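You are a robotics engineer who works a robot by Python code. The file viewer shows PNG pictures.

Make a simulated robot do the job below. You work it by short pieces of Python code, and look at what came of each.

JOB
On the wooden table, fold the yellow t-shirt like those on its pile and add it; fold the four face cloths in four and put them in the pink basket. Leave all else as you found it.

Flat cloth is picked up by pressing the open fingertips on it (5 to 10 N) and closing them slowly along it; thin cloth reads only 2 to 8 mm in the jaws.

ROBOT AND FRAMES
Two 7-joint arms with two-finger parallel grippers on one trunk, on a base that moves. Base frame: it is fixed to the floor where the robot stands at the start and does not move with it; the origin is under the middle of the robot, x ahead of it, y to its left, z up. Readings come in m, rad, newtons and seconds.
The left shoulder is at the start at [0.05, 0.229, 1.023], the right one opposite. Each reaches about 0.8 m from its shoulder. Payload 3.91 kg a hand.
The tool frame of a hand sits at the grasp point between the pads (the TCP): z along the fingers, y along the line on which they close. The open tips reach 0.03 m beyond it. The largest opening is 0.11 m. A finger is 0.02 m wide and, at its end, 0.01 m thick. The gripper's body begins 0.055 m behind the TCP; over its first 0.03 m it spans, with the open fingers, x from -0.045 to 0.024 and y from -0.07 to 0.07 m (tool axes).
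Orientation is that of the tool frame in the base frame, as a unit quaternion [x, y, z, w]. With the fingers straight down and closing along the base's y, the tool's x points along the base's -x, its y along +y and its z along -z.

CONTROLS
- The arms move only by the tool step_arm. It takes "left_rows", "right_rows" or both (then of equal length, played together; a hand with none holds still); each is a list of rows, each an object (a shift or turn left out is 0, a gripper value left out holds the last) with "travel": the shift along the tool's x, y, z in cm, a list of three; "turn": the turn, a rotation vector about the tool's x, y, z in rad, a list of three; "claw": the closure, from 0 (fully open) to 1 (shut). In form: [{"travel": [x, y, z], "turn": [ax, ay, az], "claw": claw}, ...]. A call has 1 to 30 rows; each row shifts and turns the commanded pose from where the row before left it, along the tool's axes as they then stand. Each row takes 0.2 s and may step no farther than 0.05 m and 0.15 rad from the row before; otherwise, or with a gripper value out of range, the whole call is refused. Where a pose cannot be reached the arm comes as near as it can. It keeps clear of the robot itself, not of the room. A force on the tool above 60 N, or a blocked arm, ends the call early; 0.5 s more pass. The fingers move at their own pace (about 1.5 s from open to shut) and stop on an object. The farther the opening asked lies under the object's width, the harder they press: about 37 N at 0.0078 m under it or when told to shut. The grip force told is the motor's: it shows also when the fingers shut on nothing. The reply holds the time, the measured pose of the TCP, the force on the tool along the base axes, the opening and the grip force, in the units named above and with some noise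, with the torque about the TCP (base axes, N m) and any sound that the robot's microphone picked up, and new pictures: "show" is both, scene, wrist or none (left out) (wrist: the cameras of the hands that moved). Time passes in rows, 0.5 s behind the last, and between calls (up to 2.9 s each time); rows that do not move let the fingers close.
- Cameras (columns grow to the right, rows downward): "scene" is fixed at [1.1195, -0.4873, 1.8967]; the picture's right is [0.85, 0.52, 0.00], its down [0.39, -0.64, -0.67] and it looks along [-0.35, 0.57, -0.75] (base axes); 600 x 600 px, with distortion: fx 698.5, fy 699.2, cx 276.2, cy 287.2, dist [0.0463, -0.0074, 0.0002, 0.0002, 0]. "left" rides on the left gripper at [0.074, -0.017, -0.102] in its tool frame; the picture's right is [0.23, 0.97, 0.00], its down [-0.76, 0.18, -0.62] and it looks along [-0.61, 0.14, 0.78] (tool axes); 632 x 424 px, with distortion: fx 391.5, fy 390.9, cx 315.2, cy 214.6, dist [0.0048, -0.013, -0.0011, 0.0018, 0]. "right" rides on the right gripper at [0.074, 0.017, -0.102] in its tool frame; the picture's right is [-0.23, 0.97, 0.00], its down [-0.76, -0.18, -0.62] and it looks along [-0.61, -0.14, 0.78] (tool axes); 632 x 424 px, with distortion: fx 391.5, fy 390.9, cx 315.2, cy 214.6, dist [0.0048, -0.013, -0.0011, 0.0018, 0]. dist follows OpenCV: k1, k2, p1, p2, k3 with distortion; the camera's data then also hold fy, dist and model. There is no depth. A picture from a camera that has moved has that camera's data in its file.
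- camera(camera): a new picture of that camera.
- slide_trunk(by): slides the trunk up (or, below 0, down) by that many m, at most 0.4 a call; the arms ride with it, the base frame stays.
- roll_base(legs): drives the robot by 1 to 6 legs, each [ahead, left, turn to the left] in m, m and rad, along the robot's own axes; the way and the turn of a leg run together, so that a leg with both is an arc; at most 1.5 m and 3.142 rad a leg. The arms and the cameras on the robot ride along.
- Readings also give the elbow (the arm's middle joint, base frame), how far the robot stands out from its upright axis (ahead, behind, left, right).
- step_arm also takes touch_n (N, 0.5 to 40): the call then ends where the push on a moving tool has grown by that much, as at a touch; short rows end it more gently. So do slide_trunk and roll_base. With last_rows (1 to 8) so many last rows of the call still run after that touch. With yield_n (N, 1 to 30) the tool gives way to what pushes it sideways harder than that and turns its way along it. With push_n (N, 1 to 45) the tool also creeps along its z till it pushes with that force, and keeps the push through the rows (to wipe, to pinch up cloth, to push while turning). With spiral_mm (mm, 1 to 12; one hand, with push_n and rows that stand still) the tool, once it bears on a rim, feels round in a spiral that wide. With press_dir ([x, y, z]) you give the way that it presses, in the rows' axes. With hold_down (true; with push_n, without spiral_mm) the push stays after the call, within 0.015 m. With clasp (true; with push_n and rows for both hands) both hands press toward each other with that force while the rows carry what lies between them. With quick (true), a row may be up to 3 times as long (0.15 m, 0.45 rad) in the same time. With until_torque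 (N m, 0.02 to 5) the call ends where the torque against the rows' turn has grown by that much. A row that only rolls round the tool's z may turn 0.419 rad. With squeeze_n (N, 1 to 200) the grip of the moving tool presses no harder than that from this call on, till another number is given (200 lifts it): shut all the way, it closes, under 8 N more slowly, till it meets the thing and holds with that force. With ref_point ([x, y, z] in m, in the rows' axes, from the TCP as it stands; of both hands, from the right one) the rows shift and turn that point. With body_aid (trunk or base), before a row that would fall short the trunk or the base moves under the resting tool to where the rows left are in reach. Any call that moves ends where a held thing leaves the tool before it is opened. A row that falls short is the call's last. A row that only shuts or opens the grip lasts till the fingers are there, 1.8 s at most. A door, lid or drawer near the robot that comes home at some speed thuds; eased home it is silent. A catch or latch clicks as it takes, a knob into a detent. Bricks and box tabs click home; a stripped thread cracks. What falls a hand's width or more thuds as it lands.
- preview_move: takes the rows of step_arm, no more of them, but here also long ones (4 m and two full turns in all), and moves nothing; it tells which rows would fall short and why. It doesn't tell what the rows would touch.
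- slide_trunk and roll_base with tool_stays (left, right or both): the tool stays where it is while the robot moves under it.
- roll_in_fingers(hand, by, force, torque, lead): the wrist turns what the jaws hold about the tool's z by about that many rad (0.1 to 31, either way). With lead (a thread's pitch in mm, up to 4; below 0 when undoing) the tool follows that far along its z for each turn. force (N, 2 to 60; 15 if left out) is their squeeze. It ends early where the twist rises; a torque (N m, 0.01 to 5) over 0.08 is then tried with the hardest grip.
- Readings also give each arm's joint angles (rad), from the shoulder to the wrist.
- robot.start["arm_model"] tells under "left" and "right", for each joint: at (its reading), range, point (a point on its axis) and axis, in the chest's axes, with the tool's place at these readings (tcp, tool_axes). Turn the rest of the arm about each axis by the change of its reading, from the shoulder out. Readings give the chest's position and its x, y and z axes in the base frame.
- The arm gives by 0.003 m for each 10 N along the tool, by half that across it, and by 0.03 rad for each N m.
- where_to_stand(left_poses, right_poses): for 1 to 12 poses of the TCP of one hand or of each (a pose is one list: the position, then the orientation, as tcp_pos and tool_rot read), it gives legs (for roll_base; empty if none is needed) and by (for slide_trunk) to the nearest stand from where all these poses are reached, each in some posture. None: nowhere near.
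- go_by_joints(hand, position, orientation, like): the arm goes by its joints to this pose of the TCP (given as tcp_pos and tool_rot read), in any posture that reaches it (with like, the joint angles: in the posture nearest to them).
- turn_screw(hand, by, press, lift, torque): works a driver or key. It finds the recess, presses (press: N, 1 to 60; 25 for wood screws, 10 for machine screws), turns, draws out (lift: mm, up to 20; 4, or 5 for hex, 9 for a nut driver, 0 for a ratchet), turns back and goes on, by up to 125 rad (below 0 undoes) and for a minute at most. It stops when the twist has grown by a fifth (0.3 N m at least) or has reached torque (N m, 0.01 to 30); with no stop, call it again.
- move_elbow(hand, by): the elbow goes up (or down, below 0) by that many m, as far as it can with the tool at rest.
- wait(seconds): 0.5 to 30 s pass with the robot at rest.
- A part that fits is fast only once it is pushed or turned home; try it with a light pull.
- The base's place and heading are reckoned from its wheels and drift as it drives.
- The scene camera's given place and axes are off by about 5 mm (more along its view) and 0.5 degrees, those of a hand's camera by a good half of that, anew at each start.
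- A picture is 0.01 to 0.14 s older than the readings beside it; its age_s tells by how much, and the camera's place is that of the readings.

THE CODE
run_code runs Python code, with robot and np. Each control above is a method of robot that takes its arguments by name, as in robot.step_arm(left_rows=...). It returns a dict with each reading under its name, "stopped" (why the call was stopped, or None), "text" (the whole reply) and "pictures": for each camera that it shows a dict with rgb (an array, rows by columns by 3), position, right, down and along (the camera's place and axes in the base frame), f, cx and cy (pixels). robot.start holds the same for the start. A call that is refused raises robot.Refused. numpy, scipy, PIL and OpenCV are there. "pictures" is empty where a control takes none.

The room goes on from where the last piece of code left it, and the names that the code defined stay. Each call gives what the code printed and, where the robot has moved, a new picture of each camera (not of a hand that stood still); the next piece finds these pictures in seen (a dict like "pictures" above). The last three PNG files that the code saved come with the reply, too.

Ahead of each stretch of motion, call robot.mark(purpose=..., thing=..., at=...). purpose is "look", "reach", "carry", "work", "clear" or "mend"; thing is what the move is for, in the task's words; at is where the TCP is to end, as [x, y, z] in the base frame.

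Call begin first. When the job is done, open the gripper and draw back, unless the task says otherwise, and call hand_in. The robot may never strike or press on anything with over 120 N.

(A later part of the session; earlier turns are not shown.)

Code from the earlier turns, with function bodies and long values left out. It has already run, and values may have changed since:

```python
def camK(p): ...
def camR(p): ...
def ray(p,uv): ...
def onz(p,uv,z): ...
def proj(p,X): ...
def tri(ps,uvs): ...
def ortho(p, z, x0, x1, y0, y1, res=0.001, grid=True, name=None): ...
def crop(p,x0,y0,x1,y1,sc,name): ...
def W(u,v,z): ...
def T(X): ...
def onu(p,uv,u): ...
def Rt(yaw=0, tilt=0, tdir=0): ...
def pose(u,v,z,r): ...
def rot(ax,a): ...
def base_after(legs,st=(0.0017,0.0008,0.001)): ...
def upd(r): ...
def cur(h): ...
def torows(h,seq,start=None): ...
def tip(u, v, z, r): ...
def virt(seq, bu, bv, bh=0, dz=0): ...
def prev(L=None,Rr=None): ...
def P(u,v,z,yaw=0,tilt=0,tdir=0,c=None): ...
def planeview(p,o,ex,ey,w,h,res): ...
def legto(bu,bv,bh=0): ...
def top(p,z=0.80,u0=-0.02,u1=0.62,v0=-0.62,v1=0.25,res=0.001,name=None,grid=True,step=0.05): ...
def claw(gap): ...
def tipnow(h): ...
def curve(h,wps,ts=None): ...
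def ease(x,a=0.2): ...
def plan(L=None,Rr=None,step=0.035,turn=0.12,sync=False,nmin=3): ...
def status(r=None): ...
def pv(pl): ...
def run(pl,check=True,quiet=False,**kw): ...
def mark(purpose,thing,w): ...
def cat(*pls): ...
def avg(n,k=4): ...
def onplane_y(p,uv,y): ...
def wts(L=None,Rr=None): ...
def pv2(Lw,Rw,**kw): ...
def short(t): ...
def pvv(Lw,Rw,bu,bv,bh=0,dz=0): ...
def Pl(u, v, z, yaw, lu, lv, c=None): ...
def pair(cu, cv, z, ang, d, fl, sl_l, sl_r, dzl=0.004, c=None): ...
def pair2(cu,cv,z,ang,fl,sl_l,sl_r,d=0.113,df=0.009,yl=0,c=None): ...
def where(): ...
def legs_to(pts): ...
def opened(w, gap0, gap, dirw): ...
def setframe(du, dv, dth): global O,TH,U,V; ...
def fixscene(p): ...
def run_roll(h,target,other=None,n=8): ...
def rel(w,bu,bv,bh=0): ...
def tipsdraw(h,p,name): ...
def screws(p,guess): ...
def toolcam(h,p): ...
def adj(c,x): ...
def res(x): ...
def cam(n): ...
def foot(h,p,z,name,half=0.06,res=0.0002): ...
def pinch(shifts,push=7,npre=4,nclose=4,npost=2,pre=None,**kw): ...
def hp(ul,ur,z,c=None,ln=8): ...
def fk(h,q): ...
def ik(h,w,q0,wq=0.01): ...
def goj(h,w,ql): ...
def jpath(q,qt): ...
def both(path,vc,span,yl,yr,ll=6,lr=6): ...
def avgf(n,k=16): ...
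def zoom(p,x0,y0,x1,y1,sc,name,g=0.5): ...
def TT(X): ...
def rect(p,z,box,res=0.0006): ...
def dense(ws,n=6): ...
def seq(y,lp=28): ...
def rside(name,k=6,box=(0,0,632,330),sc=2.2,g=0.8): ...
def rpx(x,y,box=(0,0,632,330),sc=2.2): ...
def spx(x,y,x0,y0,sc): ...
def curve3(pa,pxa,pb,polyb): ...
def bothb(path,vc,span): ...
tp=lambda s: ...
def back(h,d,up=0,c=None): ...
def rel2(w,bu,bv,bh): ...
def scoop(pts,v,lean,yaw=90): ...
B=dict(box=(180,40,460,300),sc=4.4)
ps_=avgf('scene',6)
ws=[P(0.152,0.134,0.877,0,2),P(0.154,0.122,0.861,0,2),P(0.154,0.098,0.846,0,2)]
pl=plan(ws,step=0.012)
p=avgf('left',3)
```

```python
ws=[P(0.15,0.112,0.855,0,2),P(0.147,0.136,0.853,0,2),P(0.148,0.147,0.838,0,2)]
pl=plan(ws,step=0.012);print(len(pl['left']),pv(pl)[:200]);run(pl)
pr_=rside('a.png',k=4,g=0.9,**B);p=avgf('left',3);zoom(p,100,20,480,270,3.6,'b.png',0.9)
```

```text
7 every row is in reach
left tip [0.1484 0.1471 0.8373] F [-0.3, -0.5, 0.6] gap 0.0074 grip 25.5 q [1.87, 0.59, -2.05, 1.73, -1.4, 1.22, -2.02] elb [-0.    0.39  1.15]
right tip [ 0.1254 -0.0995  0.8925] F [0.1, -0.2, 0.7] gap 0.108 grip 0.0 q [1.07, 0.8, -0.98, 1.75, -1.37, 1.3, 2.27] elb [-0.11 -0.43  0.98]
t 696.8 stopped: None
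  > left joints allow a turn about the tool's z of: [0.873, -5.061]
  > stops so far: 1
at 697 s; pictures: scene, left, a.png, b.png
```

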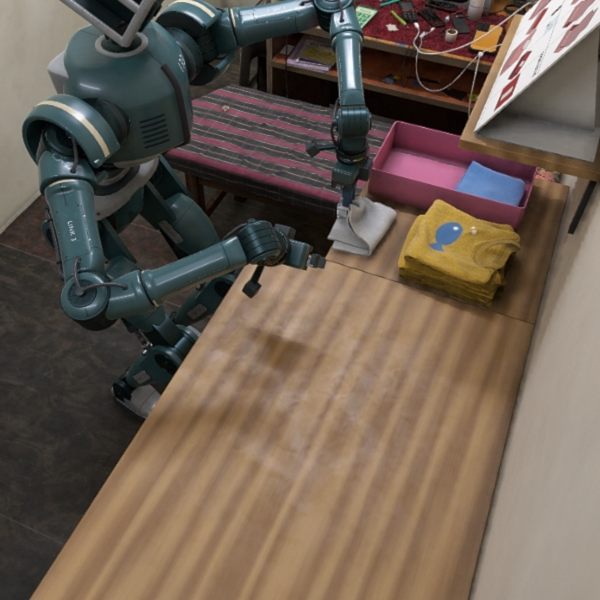

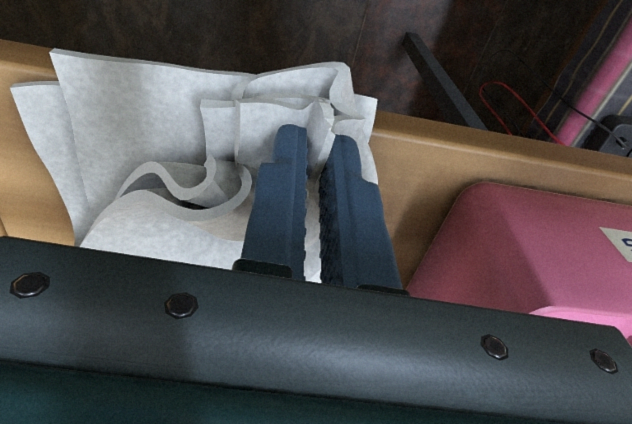

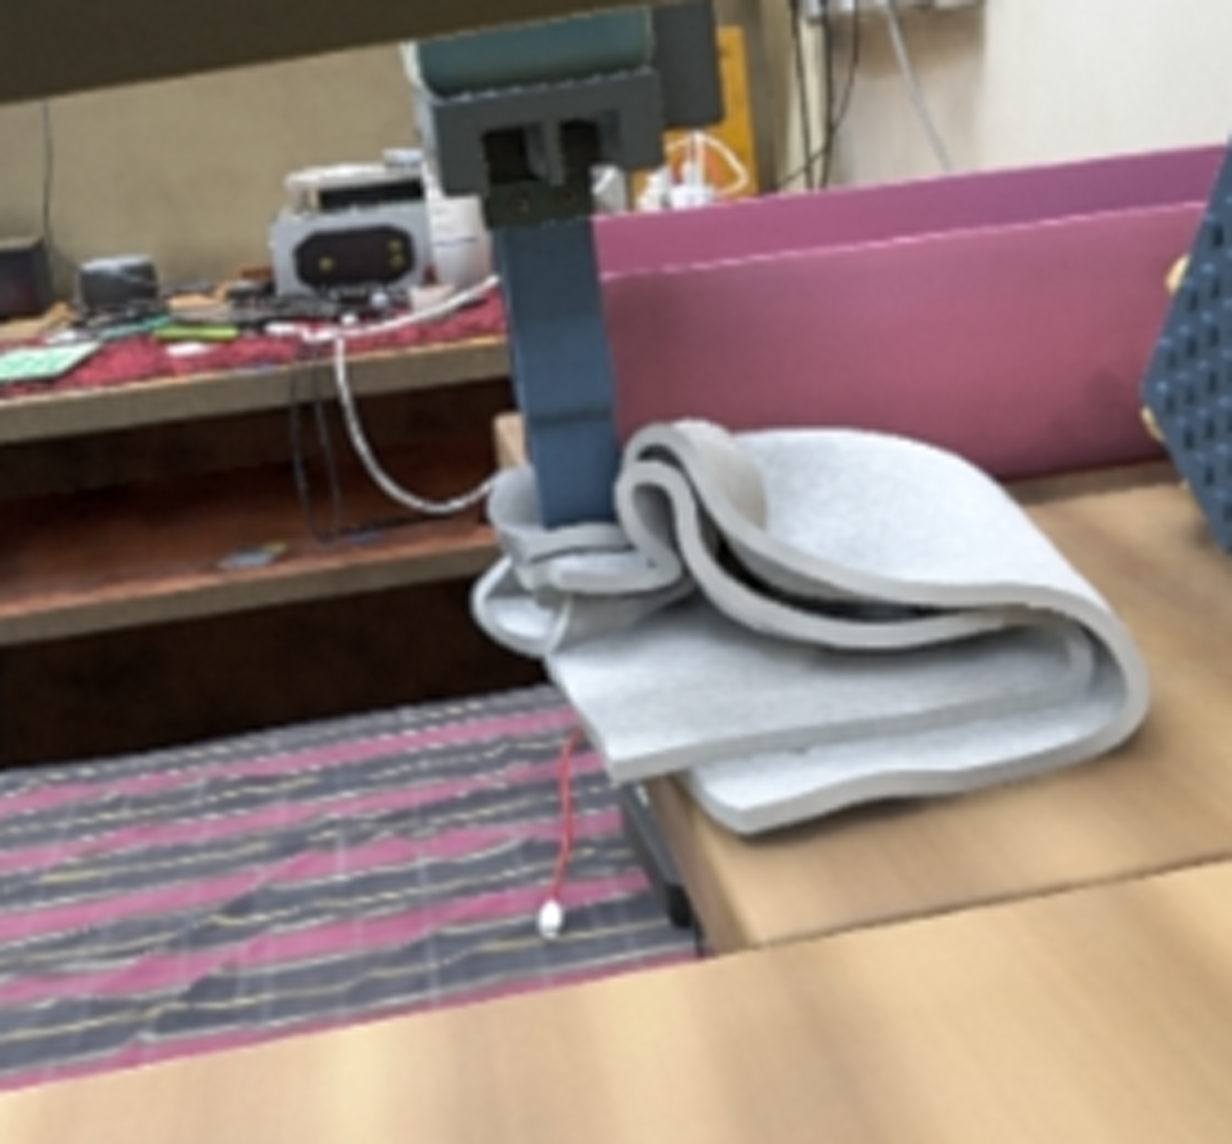

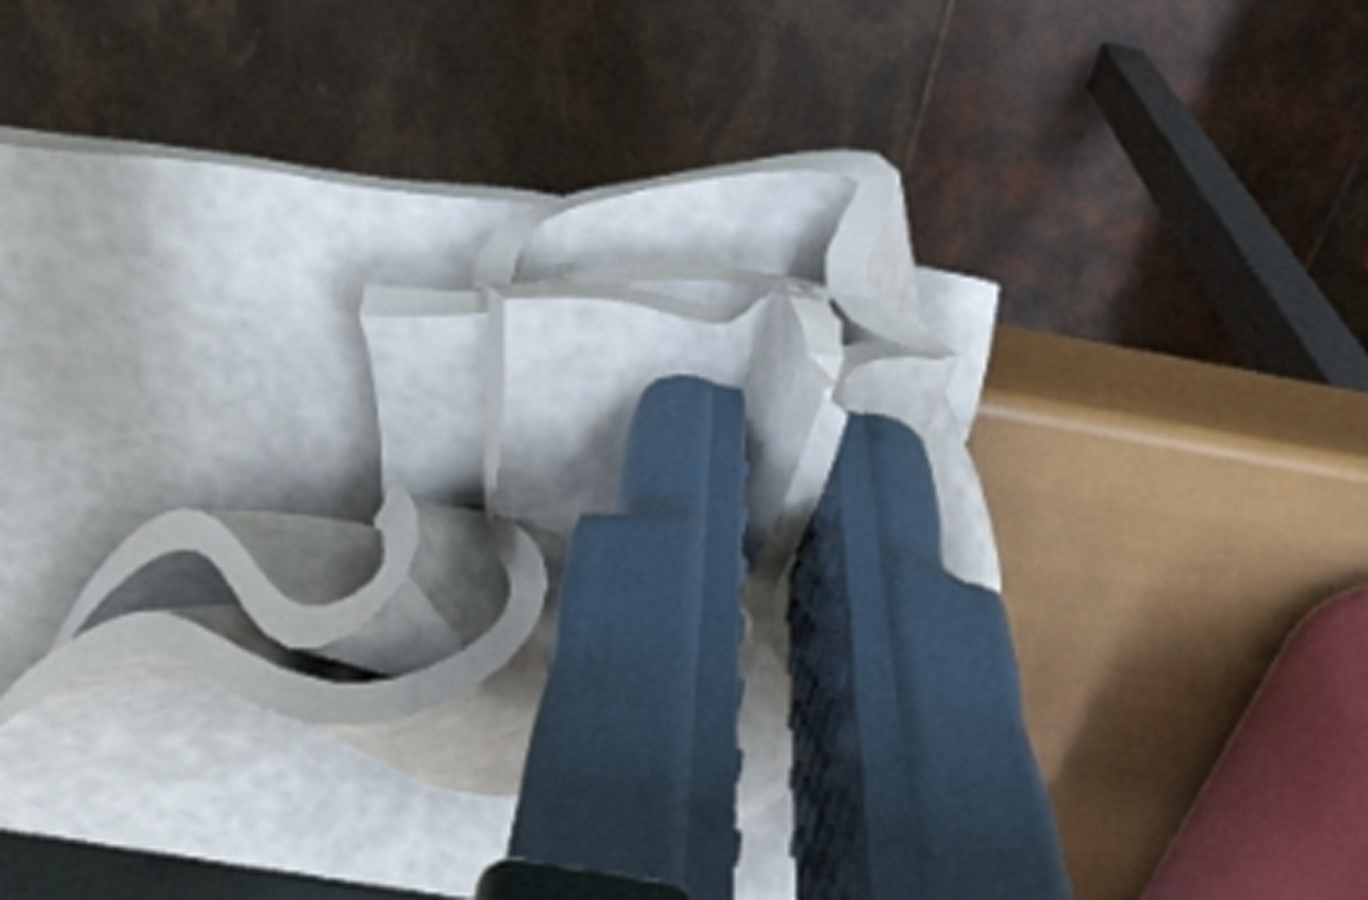

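```python
ws=[P(0.145,0.125,0.838,0,2),P(0.143,0.103,0.834,0,2)]
pl=plan(ws,step=0.012);print(len(pl['left']),pv(pl)[:200]);run(pl)
pr_=rside('a.png',k=4,g=0.9,**B);p=avgf('left',3);zoom(p,120,20,520,270,3.4,'b.png',0.9)
```

```text
5 every row is in reach
left tip [0.1432 0.104  0.8345] F [-0.2, -0.1, 0.4] gap 0.0074 grip 25.6 q [1.84, 0.48, -2.02, 1.69, -1.4, 1.22, -1.94] elb [0.01 0.36 1.15]
right tip [ 0.1253 -0.0994  0.893 ] F [0.1, -0.2, 1.0] gap 0.108 grip 0.1 q [1.07, 0.8, -0.98, 1.75, -1.37, 1.3, 2.27] elb [-0.11 -0.43  0.98]
t 698.2 stopped: None
  > left joints allow a turn about the tool's z of: [1.047, -5.061]
  > stops so far: 1
at 698 s; pictures: scene, left, a.png, b.png
```

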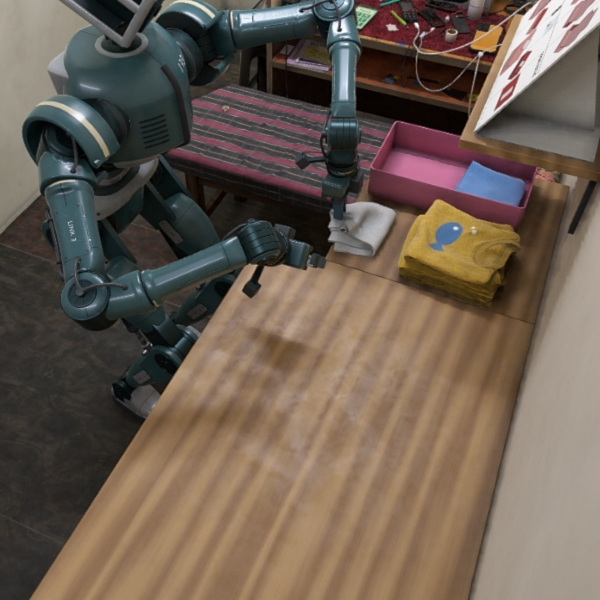

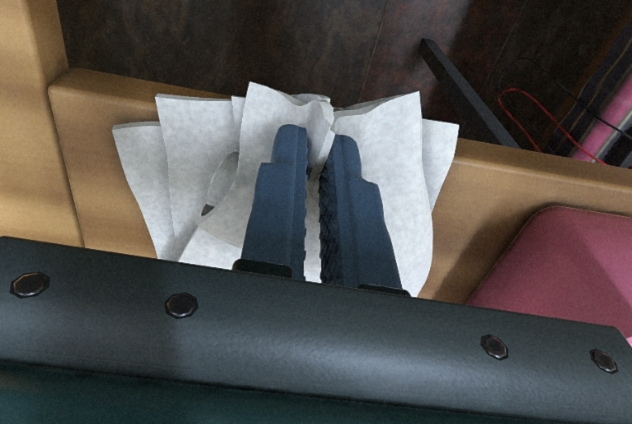

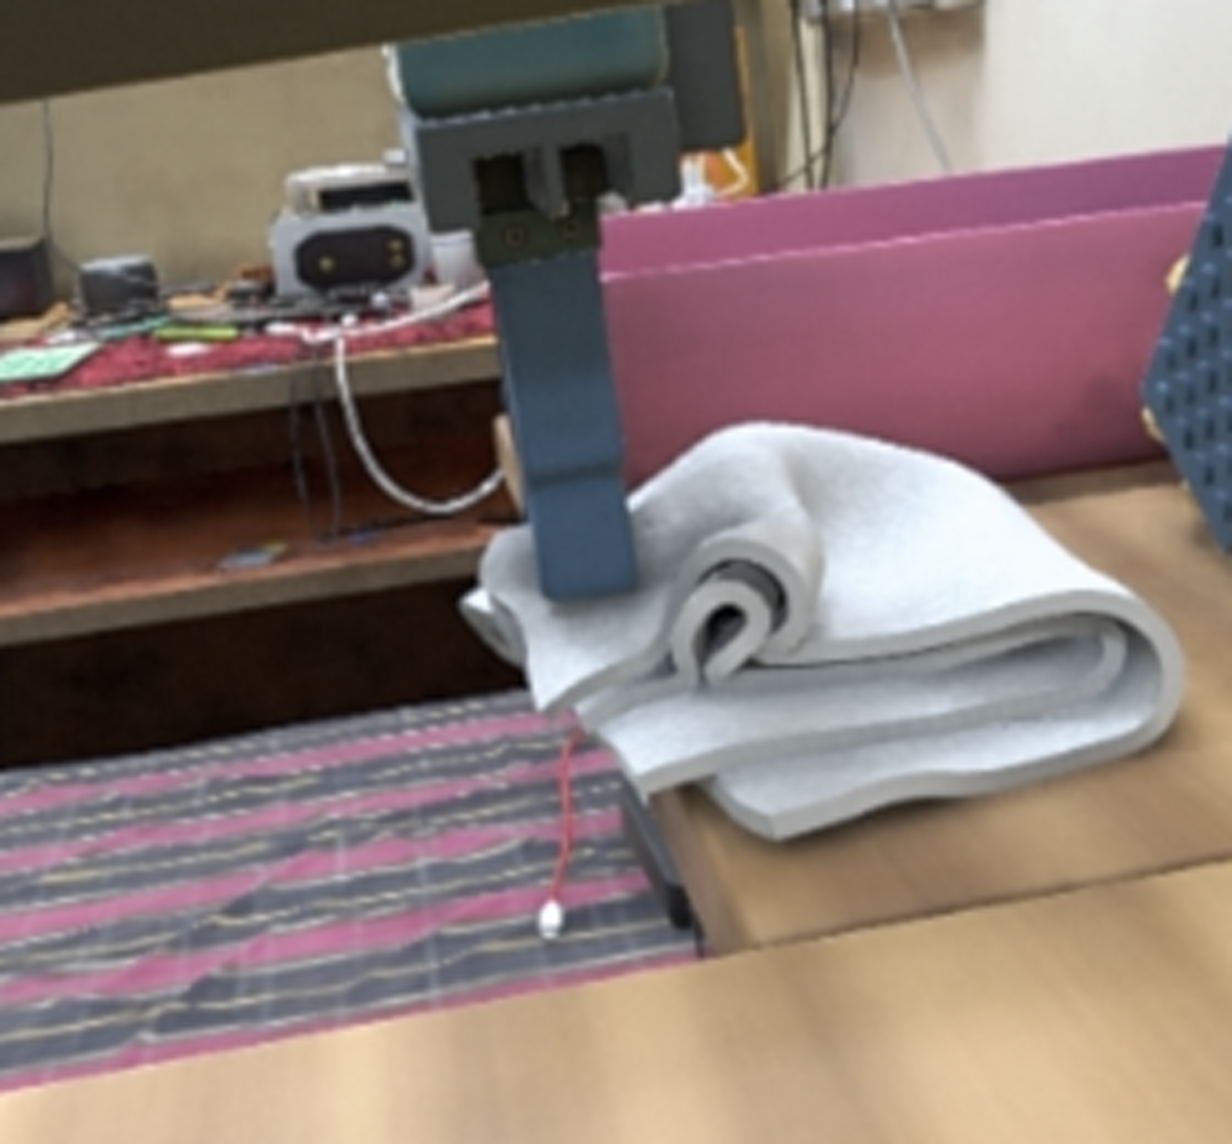

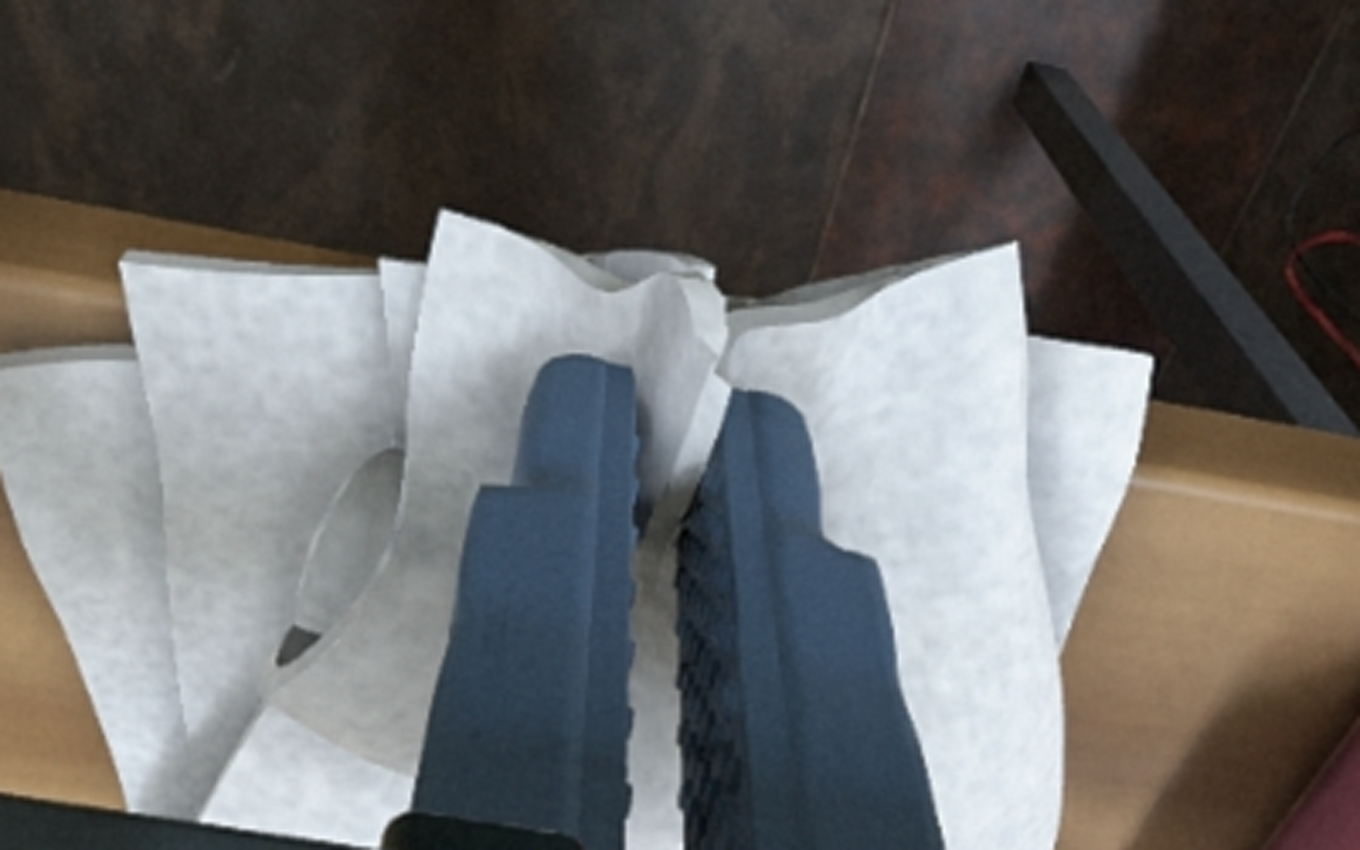

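```python
rows=[P(0.146,0.104,0.829,0,2),P(0.147,0.104,0.825,0,2,0,claw(0.016)),P(0.147,0.104,0.823,0,2,0,claw(0.024)),P(0.146,0.104,0.822,0,2,0,claw(0.032)),P(0.145,0.104,0.821,0,2,0,claw(0.04)),P(0.144,0.104,0.821,0,2,0,claw(0.048)),P(0.143,0.104,0.821,0,2,0,claw(0.055)),P(0.143,0.104,0.821,0,2,0,claw(0.055))]
mark('mend','white face cloth',rows[-1]);run({'left':rows})
pr_=rside('a.png',k=4,g=0.9,**B);p=avgf('left',3);zoom(p,100,20,540,270,3.2,'b.png',0.9)
```

```text
left tip [0.1428 0.1035 0.8214] F [0.6, 0.0, 1.9] gap 0.0547 grip 0.1 q [1.81, 0.48, -2.03, 1.69, -1.42, 1.2, -1.94] elb [0.01 0.36 1.14]
right tip [ 0.1253 -0.0995  0.8929] F [0.1, -0.2, 0.9] gap 0.108 grip 0.1 q [1.07, 0.8, -0.98, 1.75, -1.37, 1.3, 2.27] elb [-0.11 -0.43  0.98]
t 699.8 stopped: None
  > left joints allow a turn about the tool's z of: [1.047, -5.061]
  > stops so far: 1
at 700 s; pictures: scene, left, a.png, b.png
```

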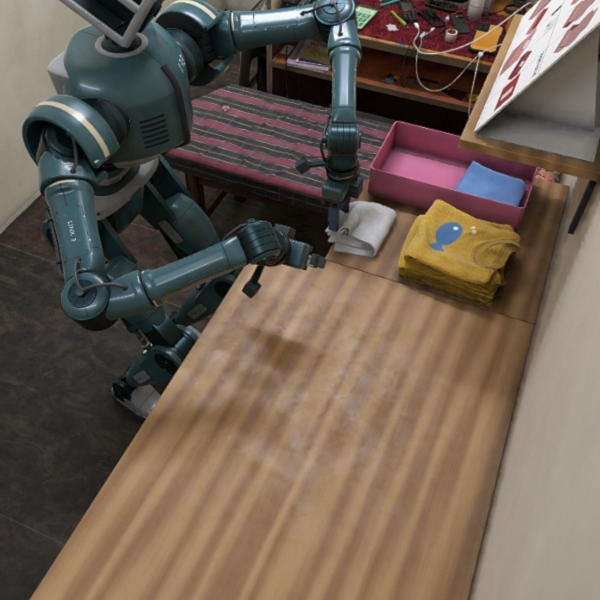

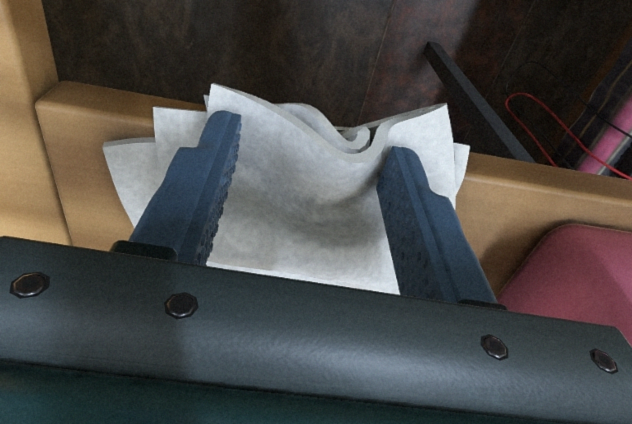

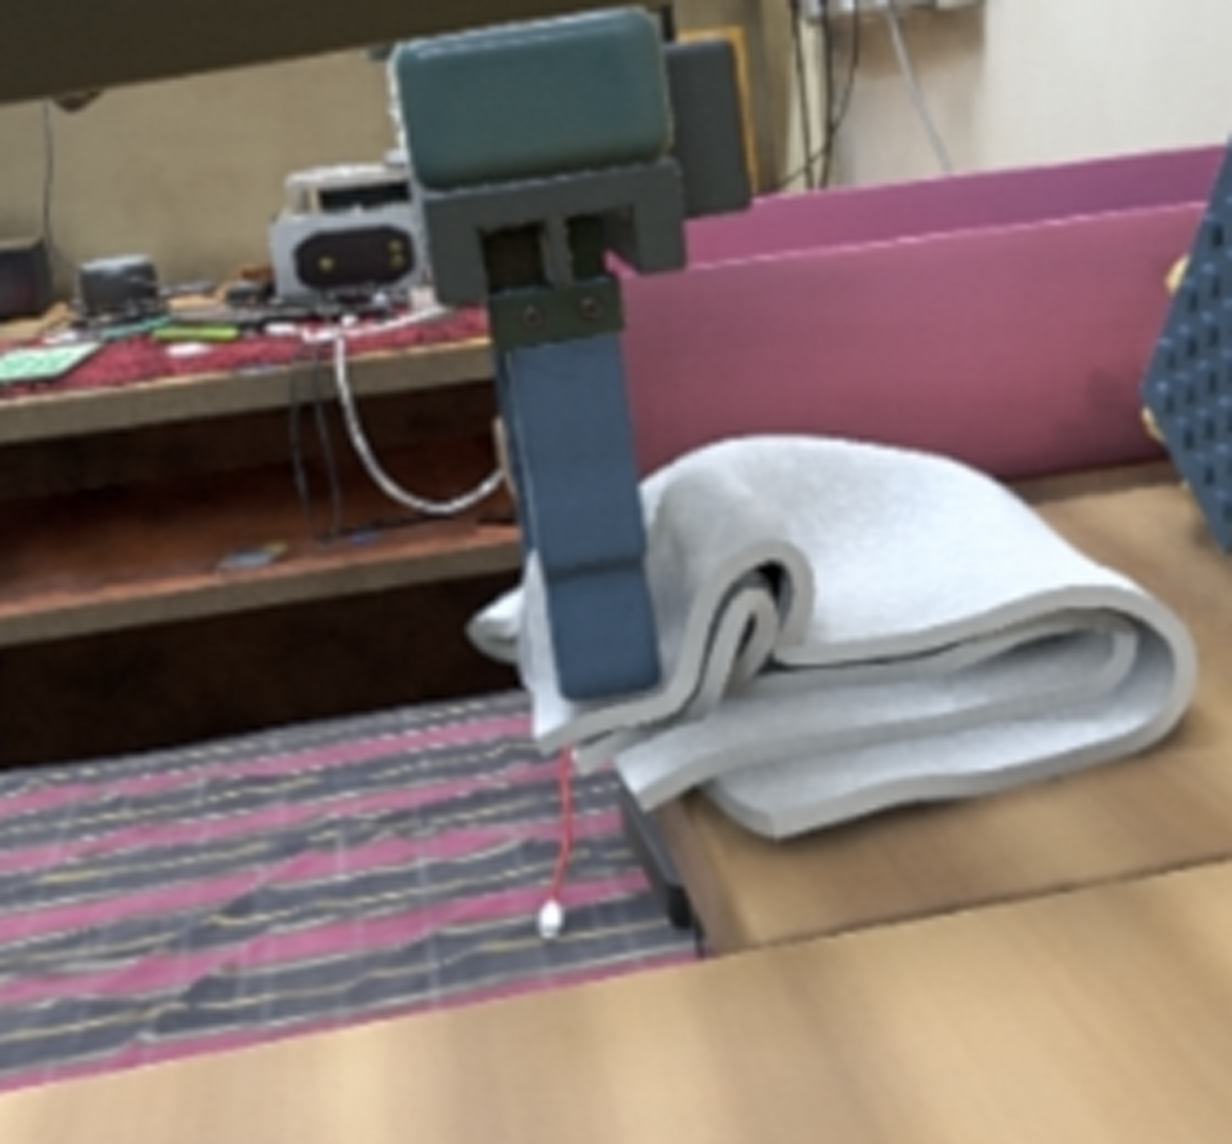

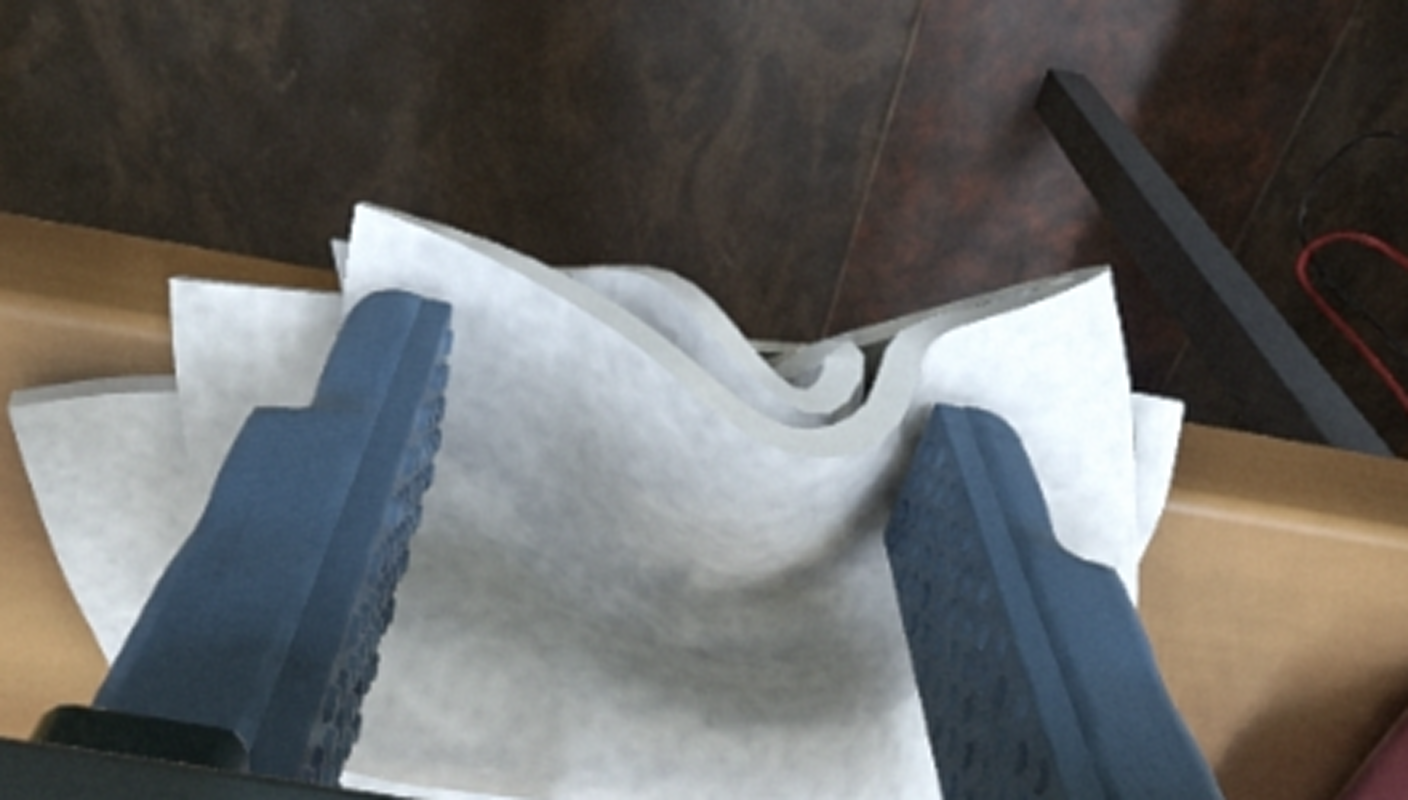

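```python
rows=[P(0.146,0.104,0.819,0,2),P(0.146,0.104,0.817,0,2),P(0.146,0.103,0.817,0,2,0,claw(0.063)),P(0.146,0.102,0.817,0,2,0,claw(0.071)),P(0.146,0.101,0.817,0,2,0,claw(0.079)),P(0.146,0.10,0.817,0,2,0,claw(0.087)),P(0.146,0.10,0.817,0,2,0,claw(0.087))]
run({'left':rows})
pr_=rside('a.png',k=4,g=0.9,**B);p=avgf('left',3);zoom(p,80,20,560,270,3,'b.png',0.9)
```

```text
left tip [0.1461 0.1003 0.8174] F [-0.1, -0.5, 2.7] gap 0.0867 grip 0.0 q [1.8, 0.46, -2.03, 1.67, -1.42, 1.19, -1.93] elb [0.02 0.36 1.14]
right tip [ 0.1252 -0.0993  0.893 ] F [0.1, -0.2, 1.0] gap 0.108 grip 0.0 q [1.07, 0.8, -0.98, 1.75, -1.37, 1.3, 2.27] elb [-0.11 -0.43  0.98]
t 701.3 stopped: None
  > left joints allow a turn about the tool's z of: [1.047, -5.061]
  > stops so far: 1
at 701 s; pictures: scene, left, a.png, b.png
```

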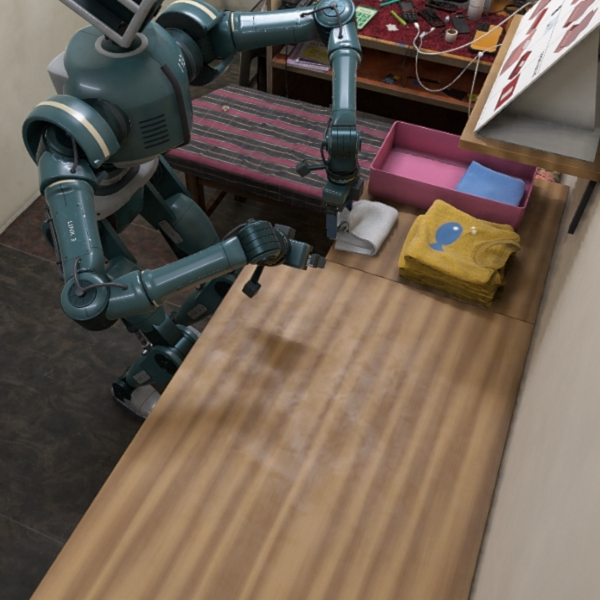

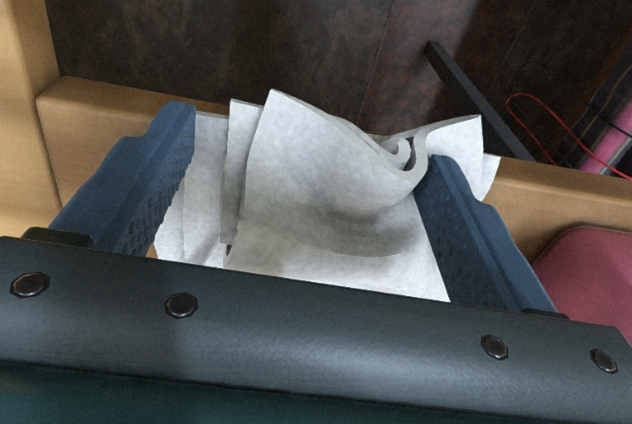

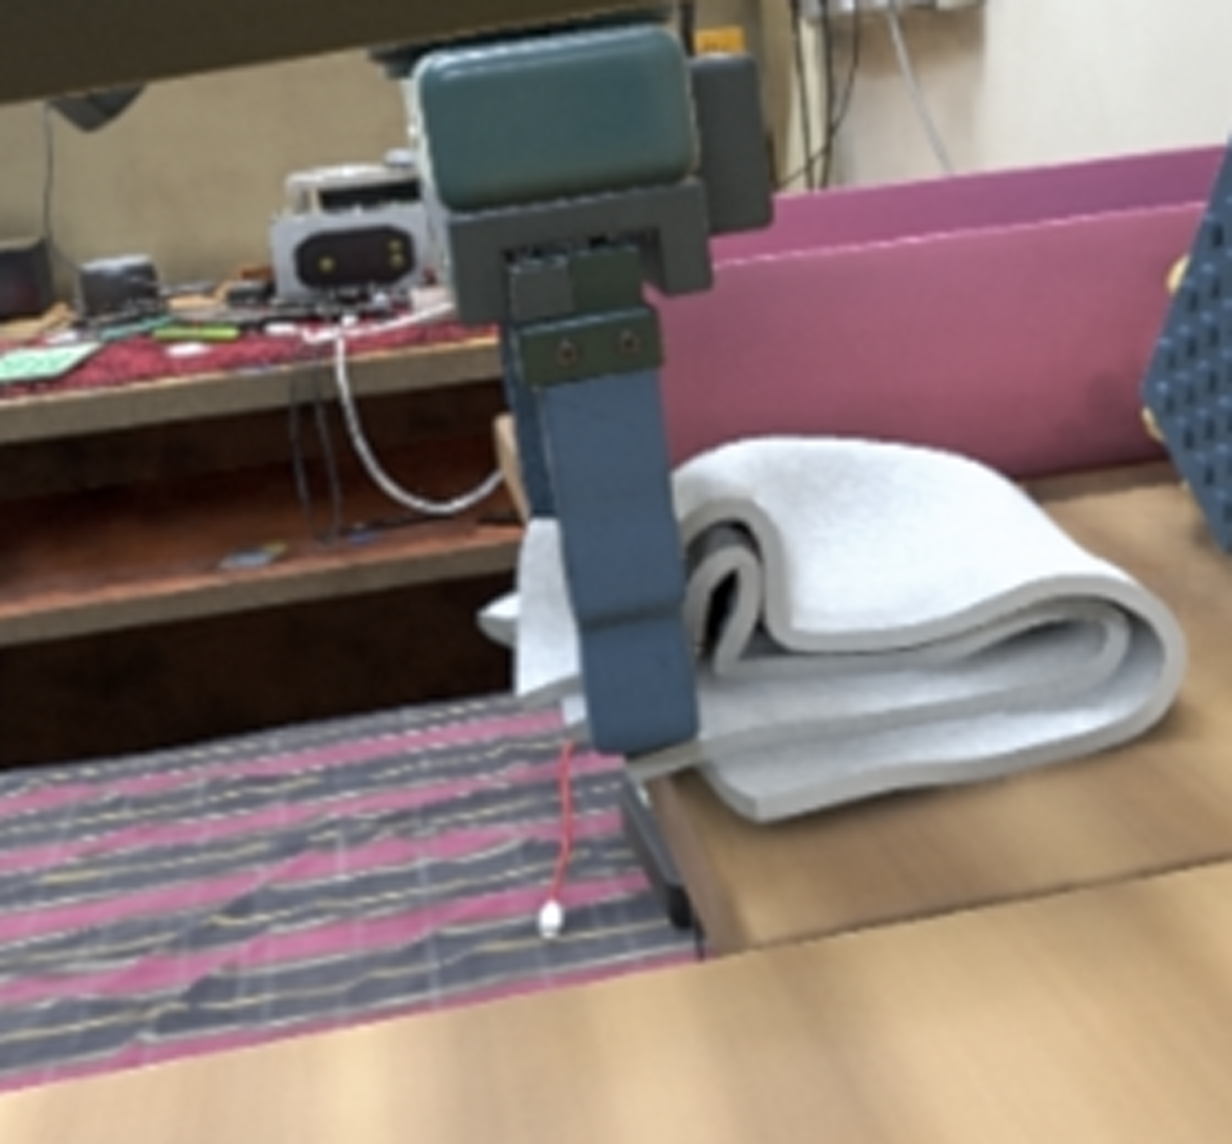

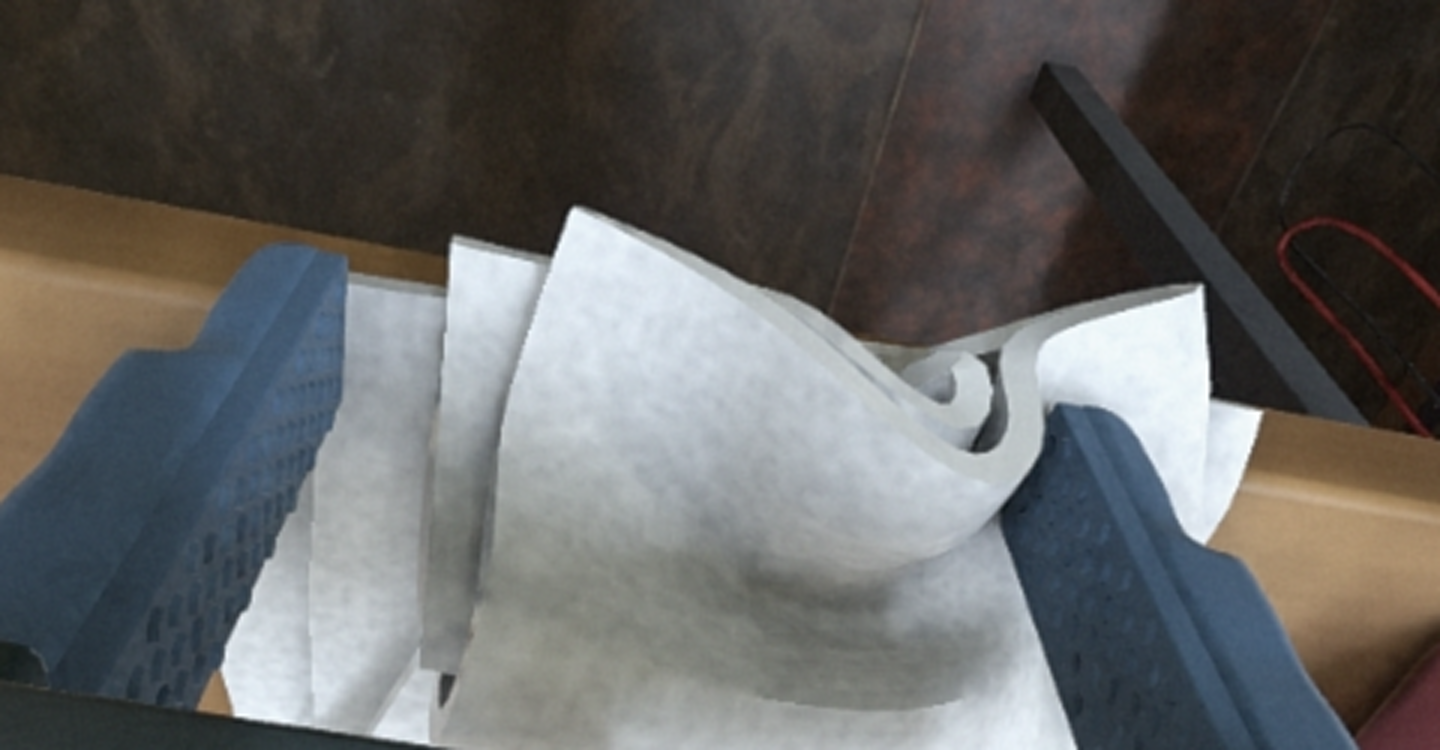

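```python
L=[P(0.144,0.10,0.865,4,4),P(0.11,0.095,0.885,48,28,0,claw(0.06)),P(0.085,0.09,0.845,90,55,0,claw(0.05))]
pl=plan(L,step=0.03,turn=0.14);print(len(pl['left']),pv(pl)[:300])
mark('mend','white face cloth',L[-1]);run(pl)
B=dict(box=(180,60,400,200),sc=6.4)
pr_=rside('a.png',k=6,g=0.9,**B);pL=avgf('left',4);zoom(pL,200,0,460,240,4.4,'b.png',0.9);ps_=avgf('scene',8);zoom(ps_,315,185,410,265,10,'c.png',0.9)
```

```text
18 every row is in reach
left tip [0.085  0.0895 0.8444] F [-0.3, 0.3, 0.6] gap 0.0502 grip 0.1 q [1.68, 0.37, -2.15, 2.38, -2.69, 1.71, 0.68] elb [0.03 0.33 1.11]
right tip [ 0.1254 -0.0994  0.893 ] F [-0.1, -0.3, 0.8] gap 0.108 grip 0.0 q [1.07, 0.8, -0.98, 1.75, -1.37, 1.3, 2.27] elb [-0.11 -0.43  0.98]
t 705.4 stopped: None
  > left joints allow a turn about the tool's z of: [4.189, -2.618]
  > stops so far: 1
at 705 s; pictures: scene, left, a.png, b.png, c.png
```

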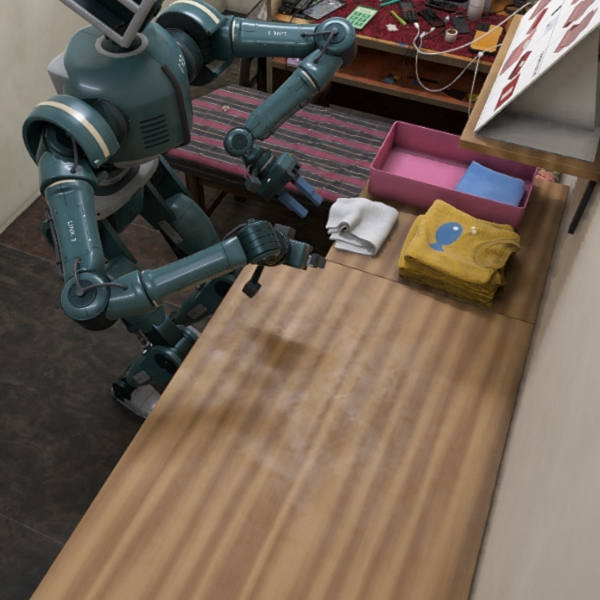

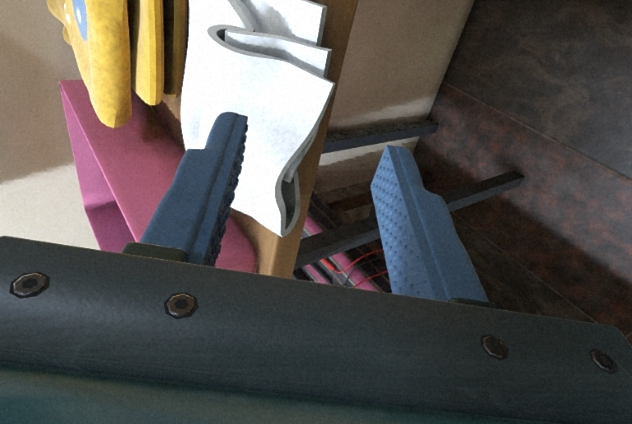

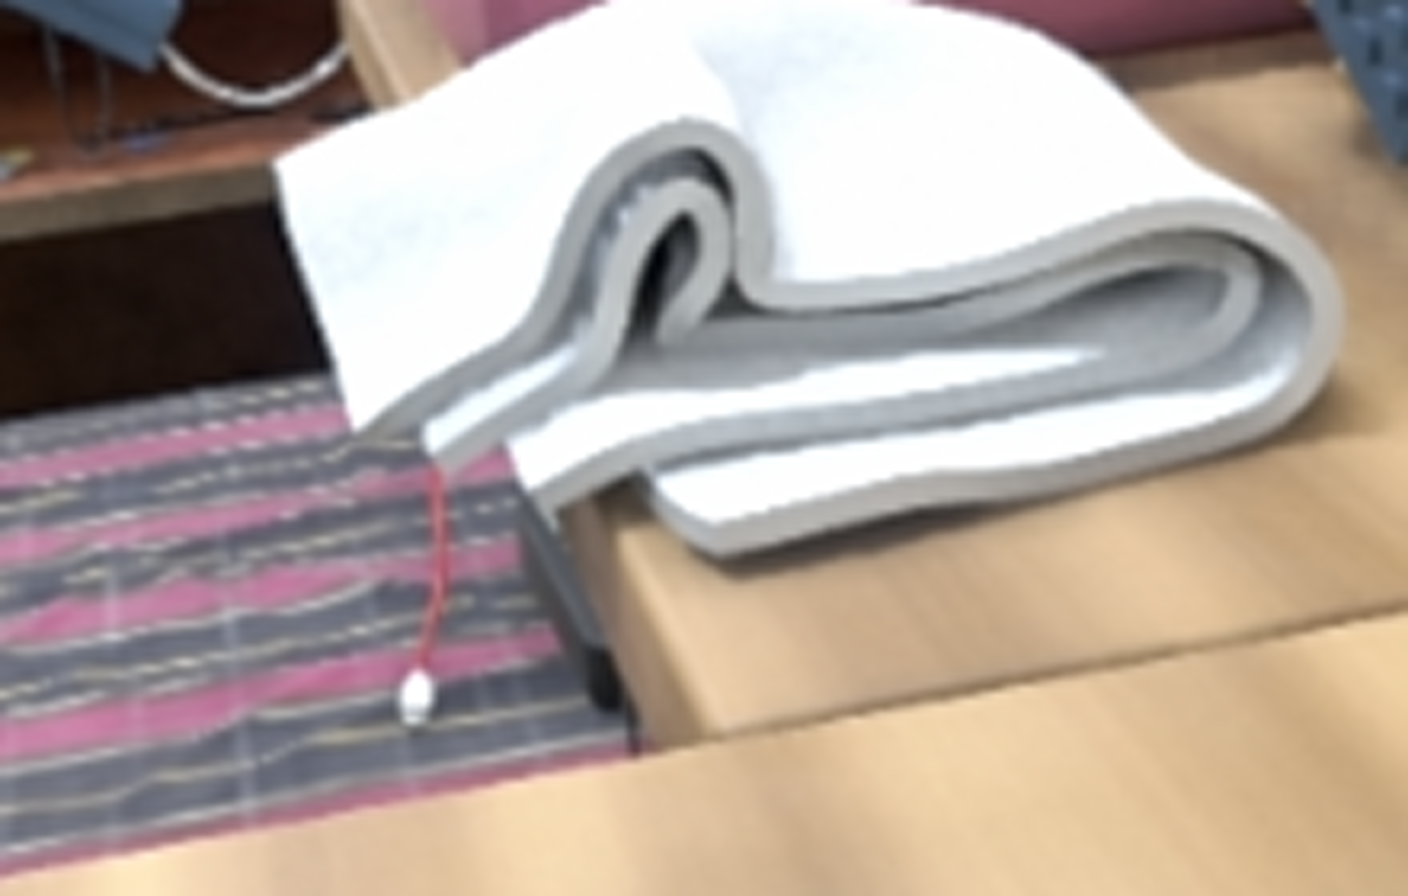

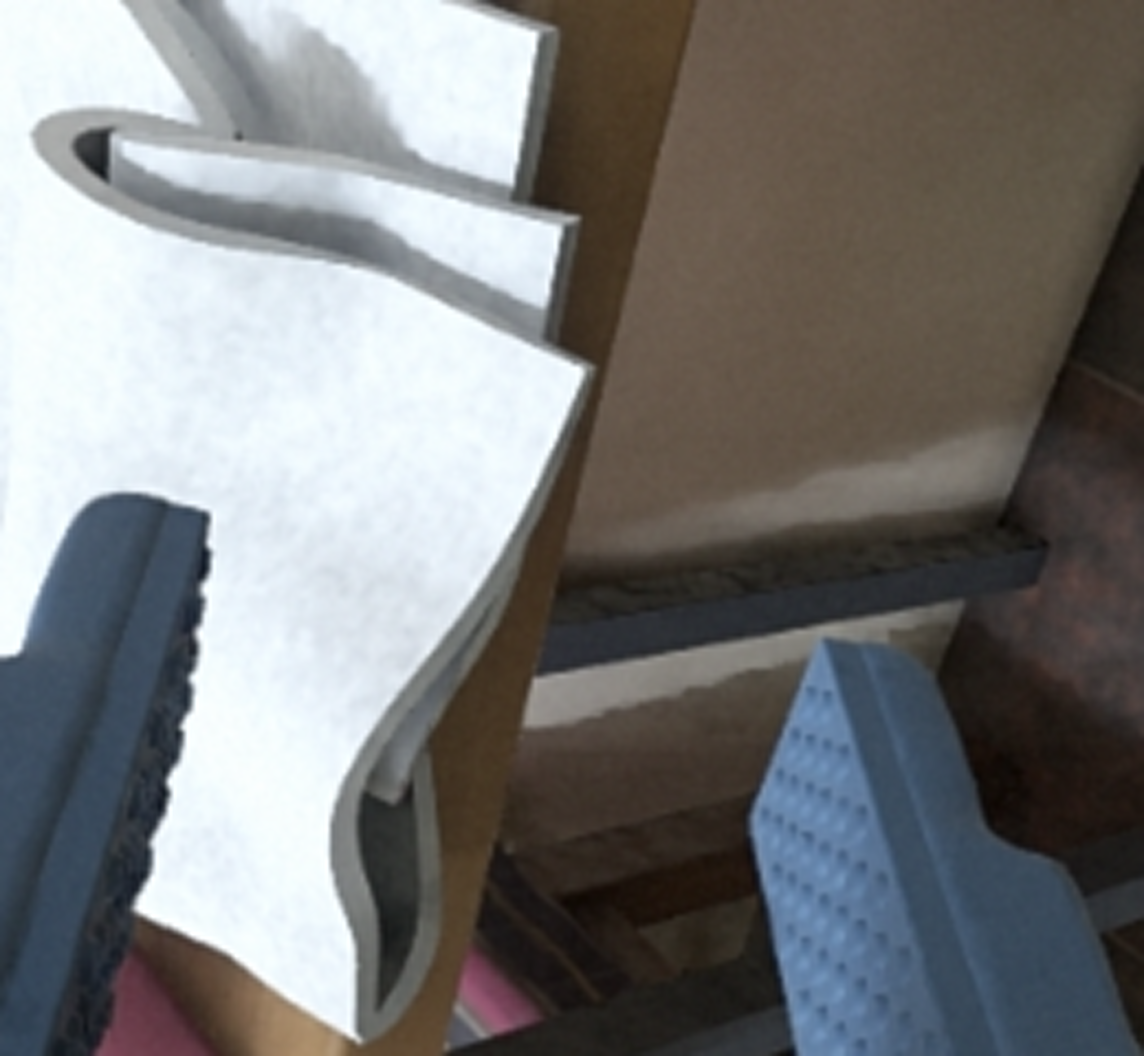

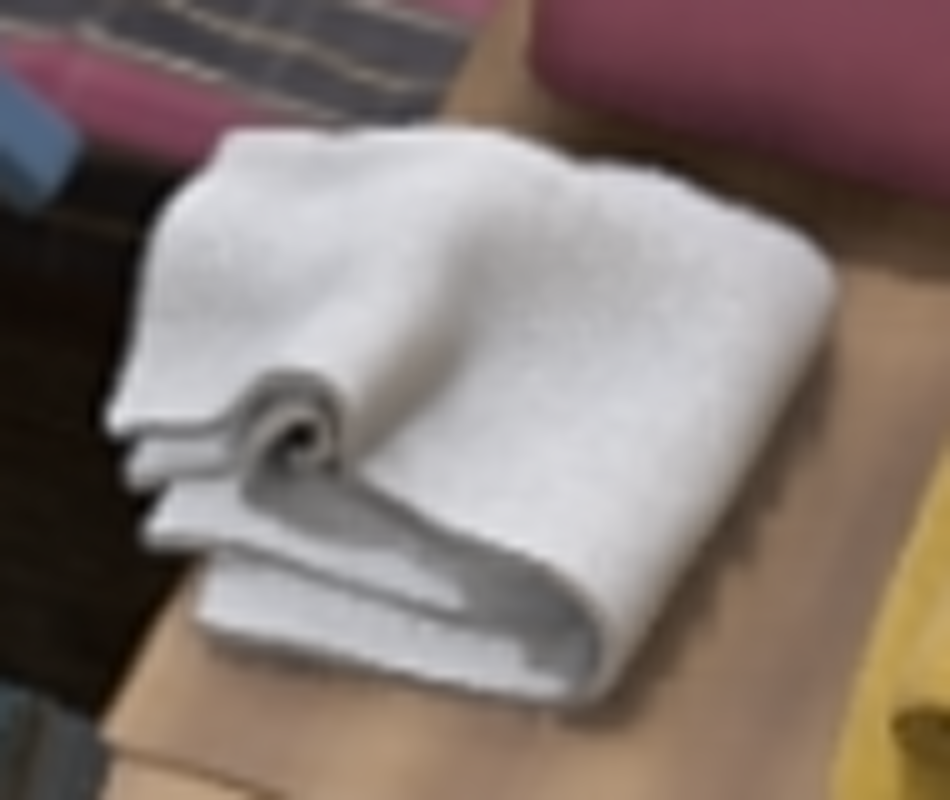

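```python
status()
B=dict(box=(180,60,400,200),sc=5.0)
pr_=rside('/tmp/a.png',12,g=0.8,**B)
pL=avgf('left',12)
zoom(pL,150,0,500,260,3.0,'/tmp/b.png',0.9)
ps=avgf('scene',12)
zoom(ps,0,0,600,600,1.7,'/tmp/c.png',0.8)
print(TT(pL['position']),TT(pr_['position']))
```

```text
left tip [0.085  0.0895 0.8444] F [-0.3, 0.3, 0.6] gap 0.0502 grip 0.1 q [1.68, 0.37, -2.15, 2.38, -2.69, 1.71, 0.68] elb [0.03 0.33 1.11]
right tip [ 0.1254 -0.0994  0.893 ] F [-0.1, -0.3, 0.8] gap 0.108 grip 0.0 q [1.07, 0.8, -0.98, 1.75, -1.37, 1.3, 2.27] elb [-0.11 -0.43  0.98]
[-0.0143  0.0163  0.9347] [ 0.1084 -0.2509  0.9382]
at 705 s; pictures: a.png, b.png, c.png
```

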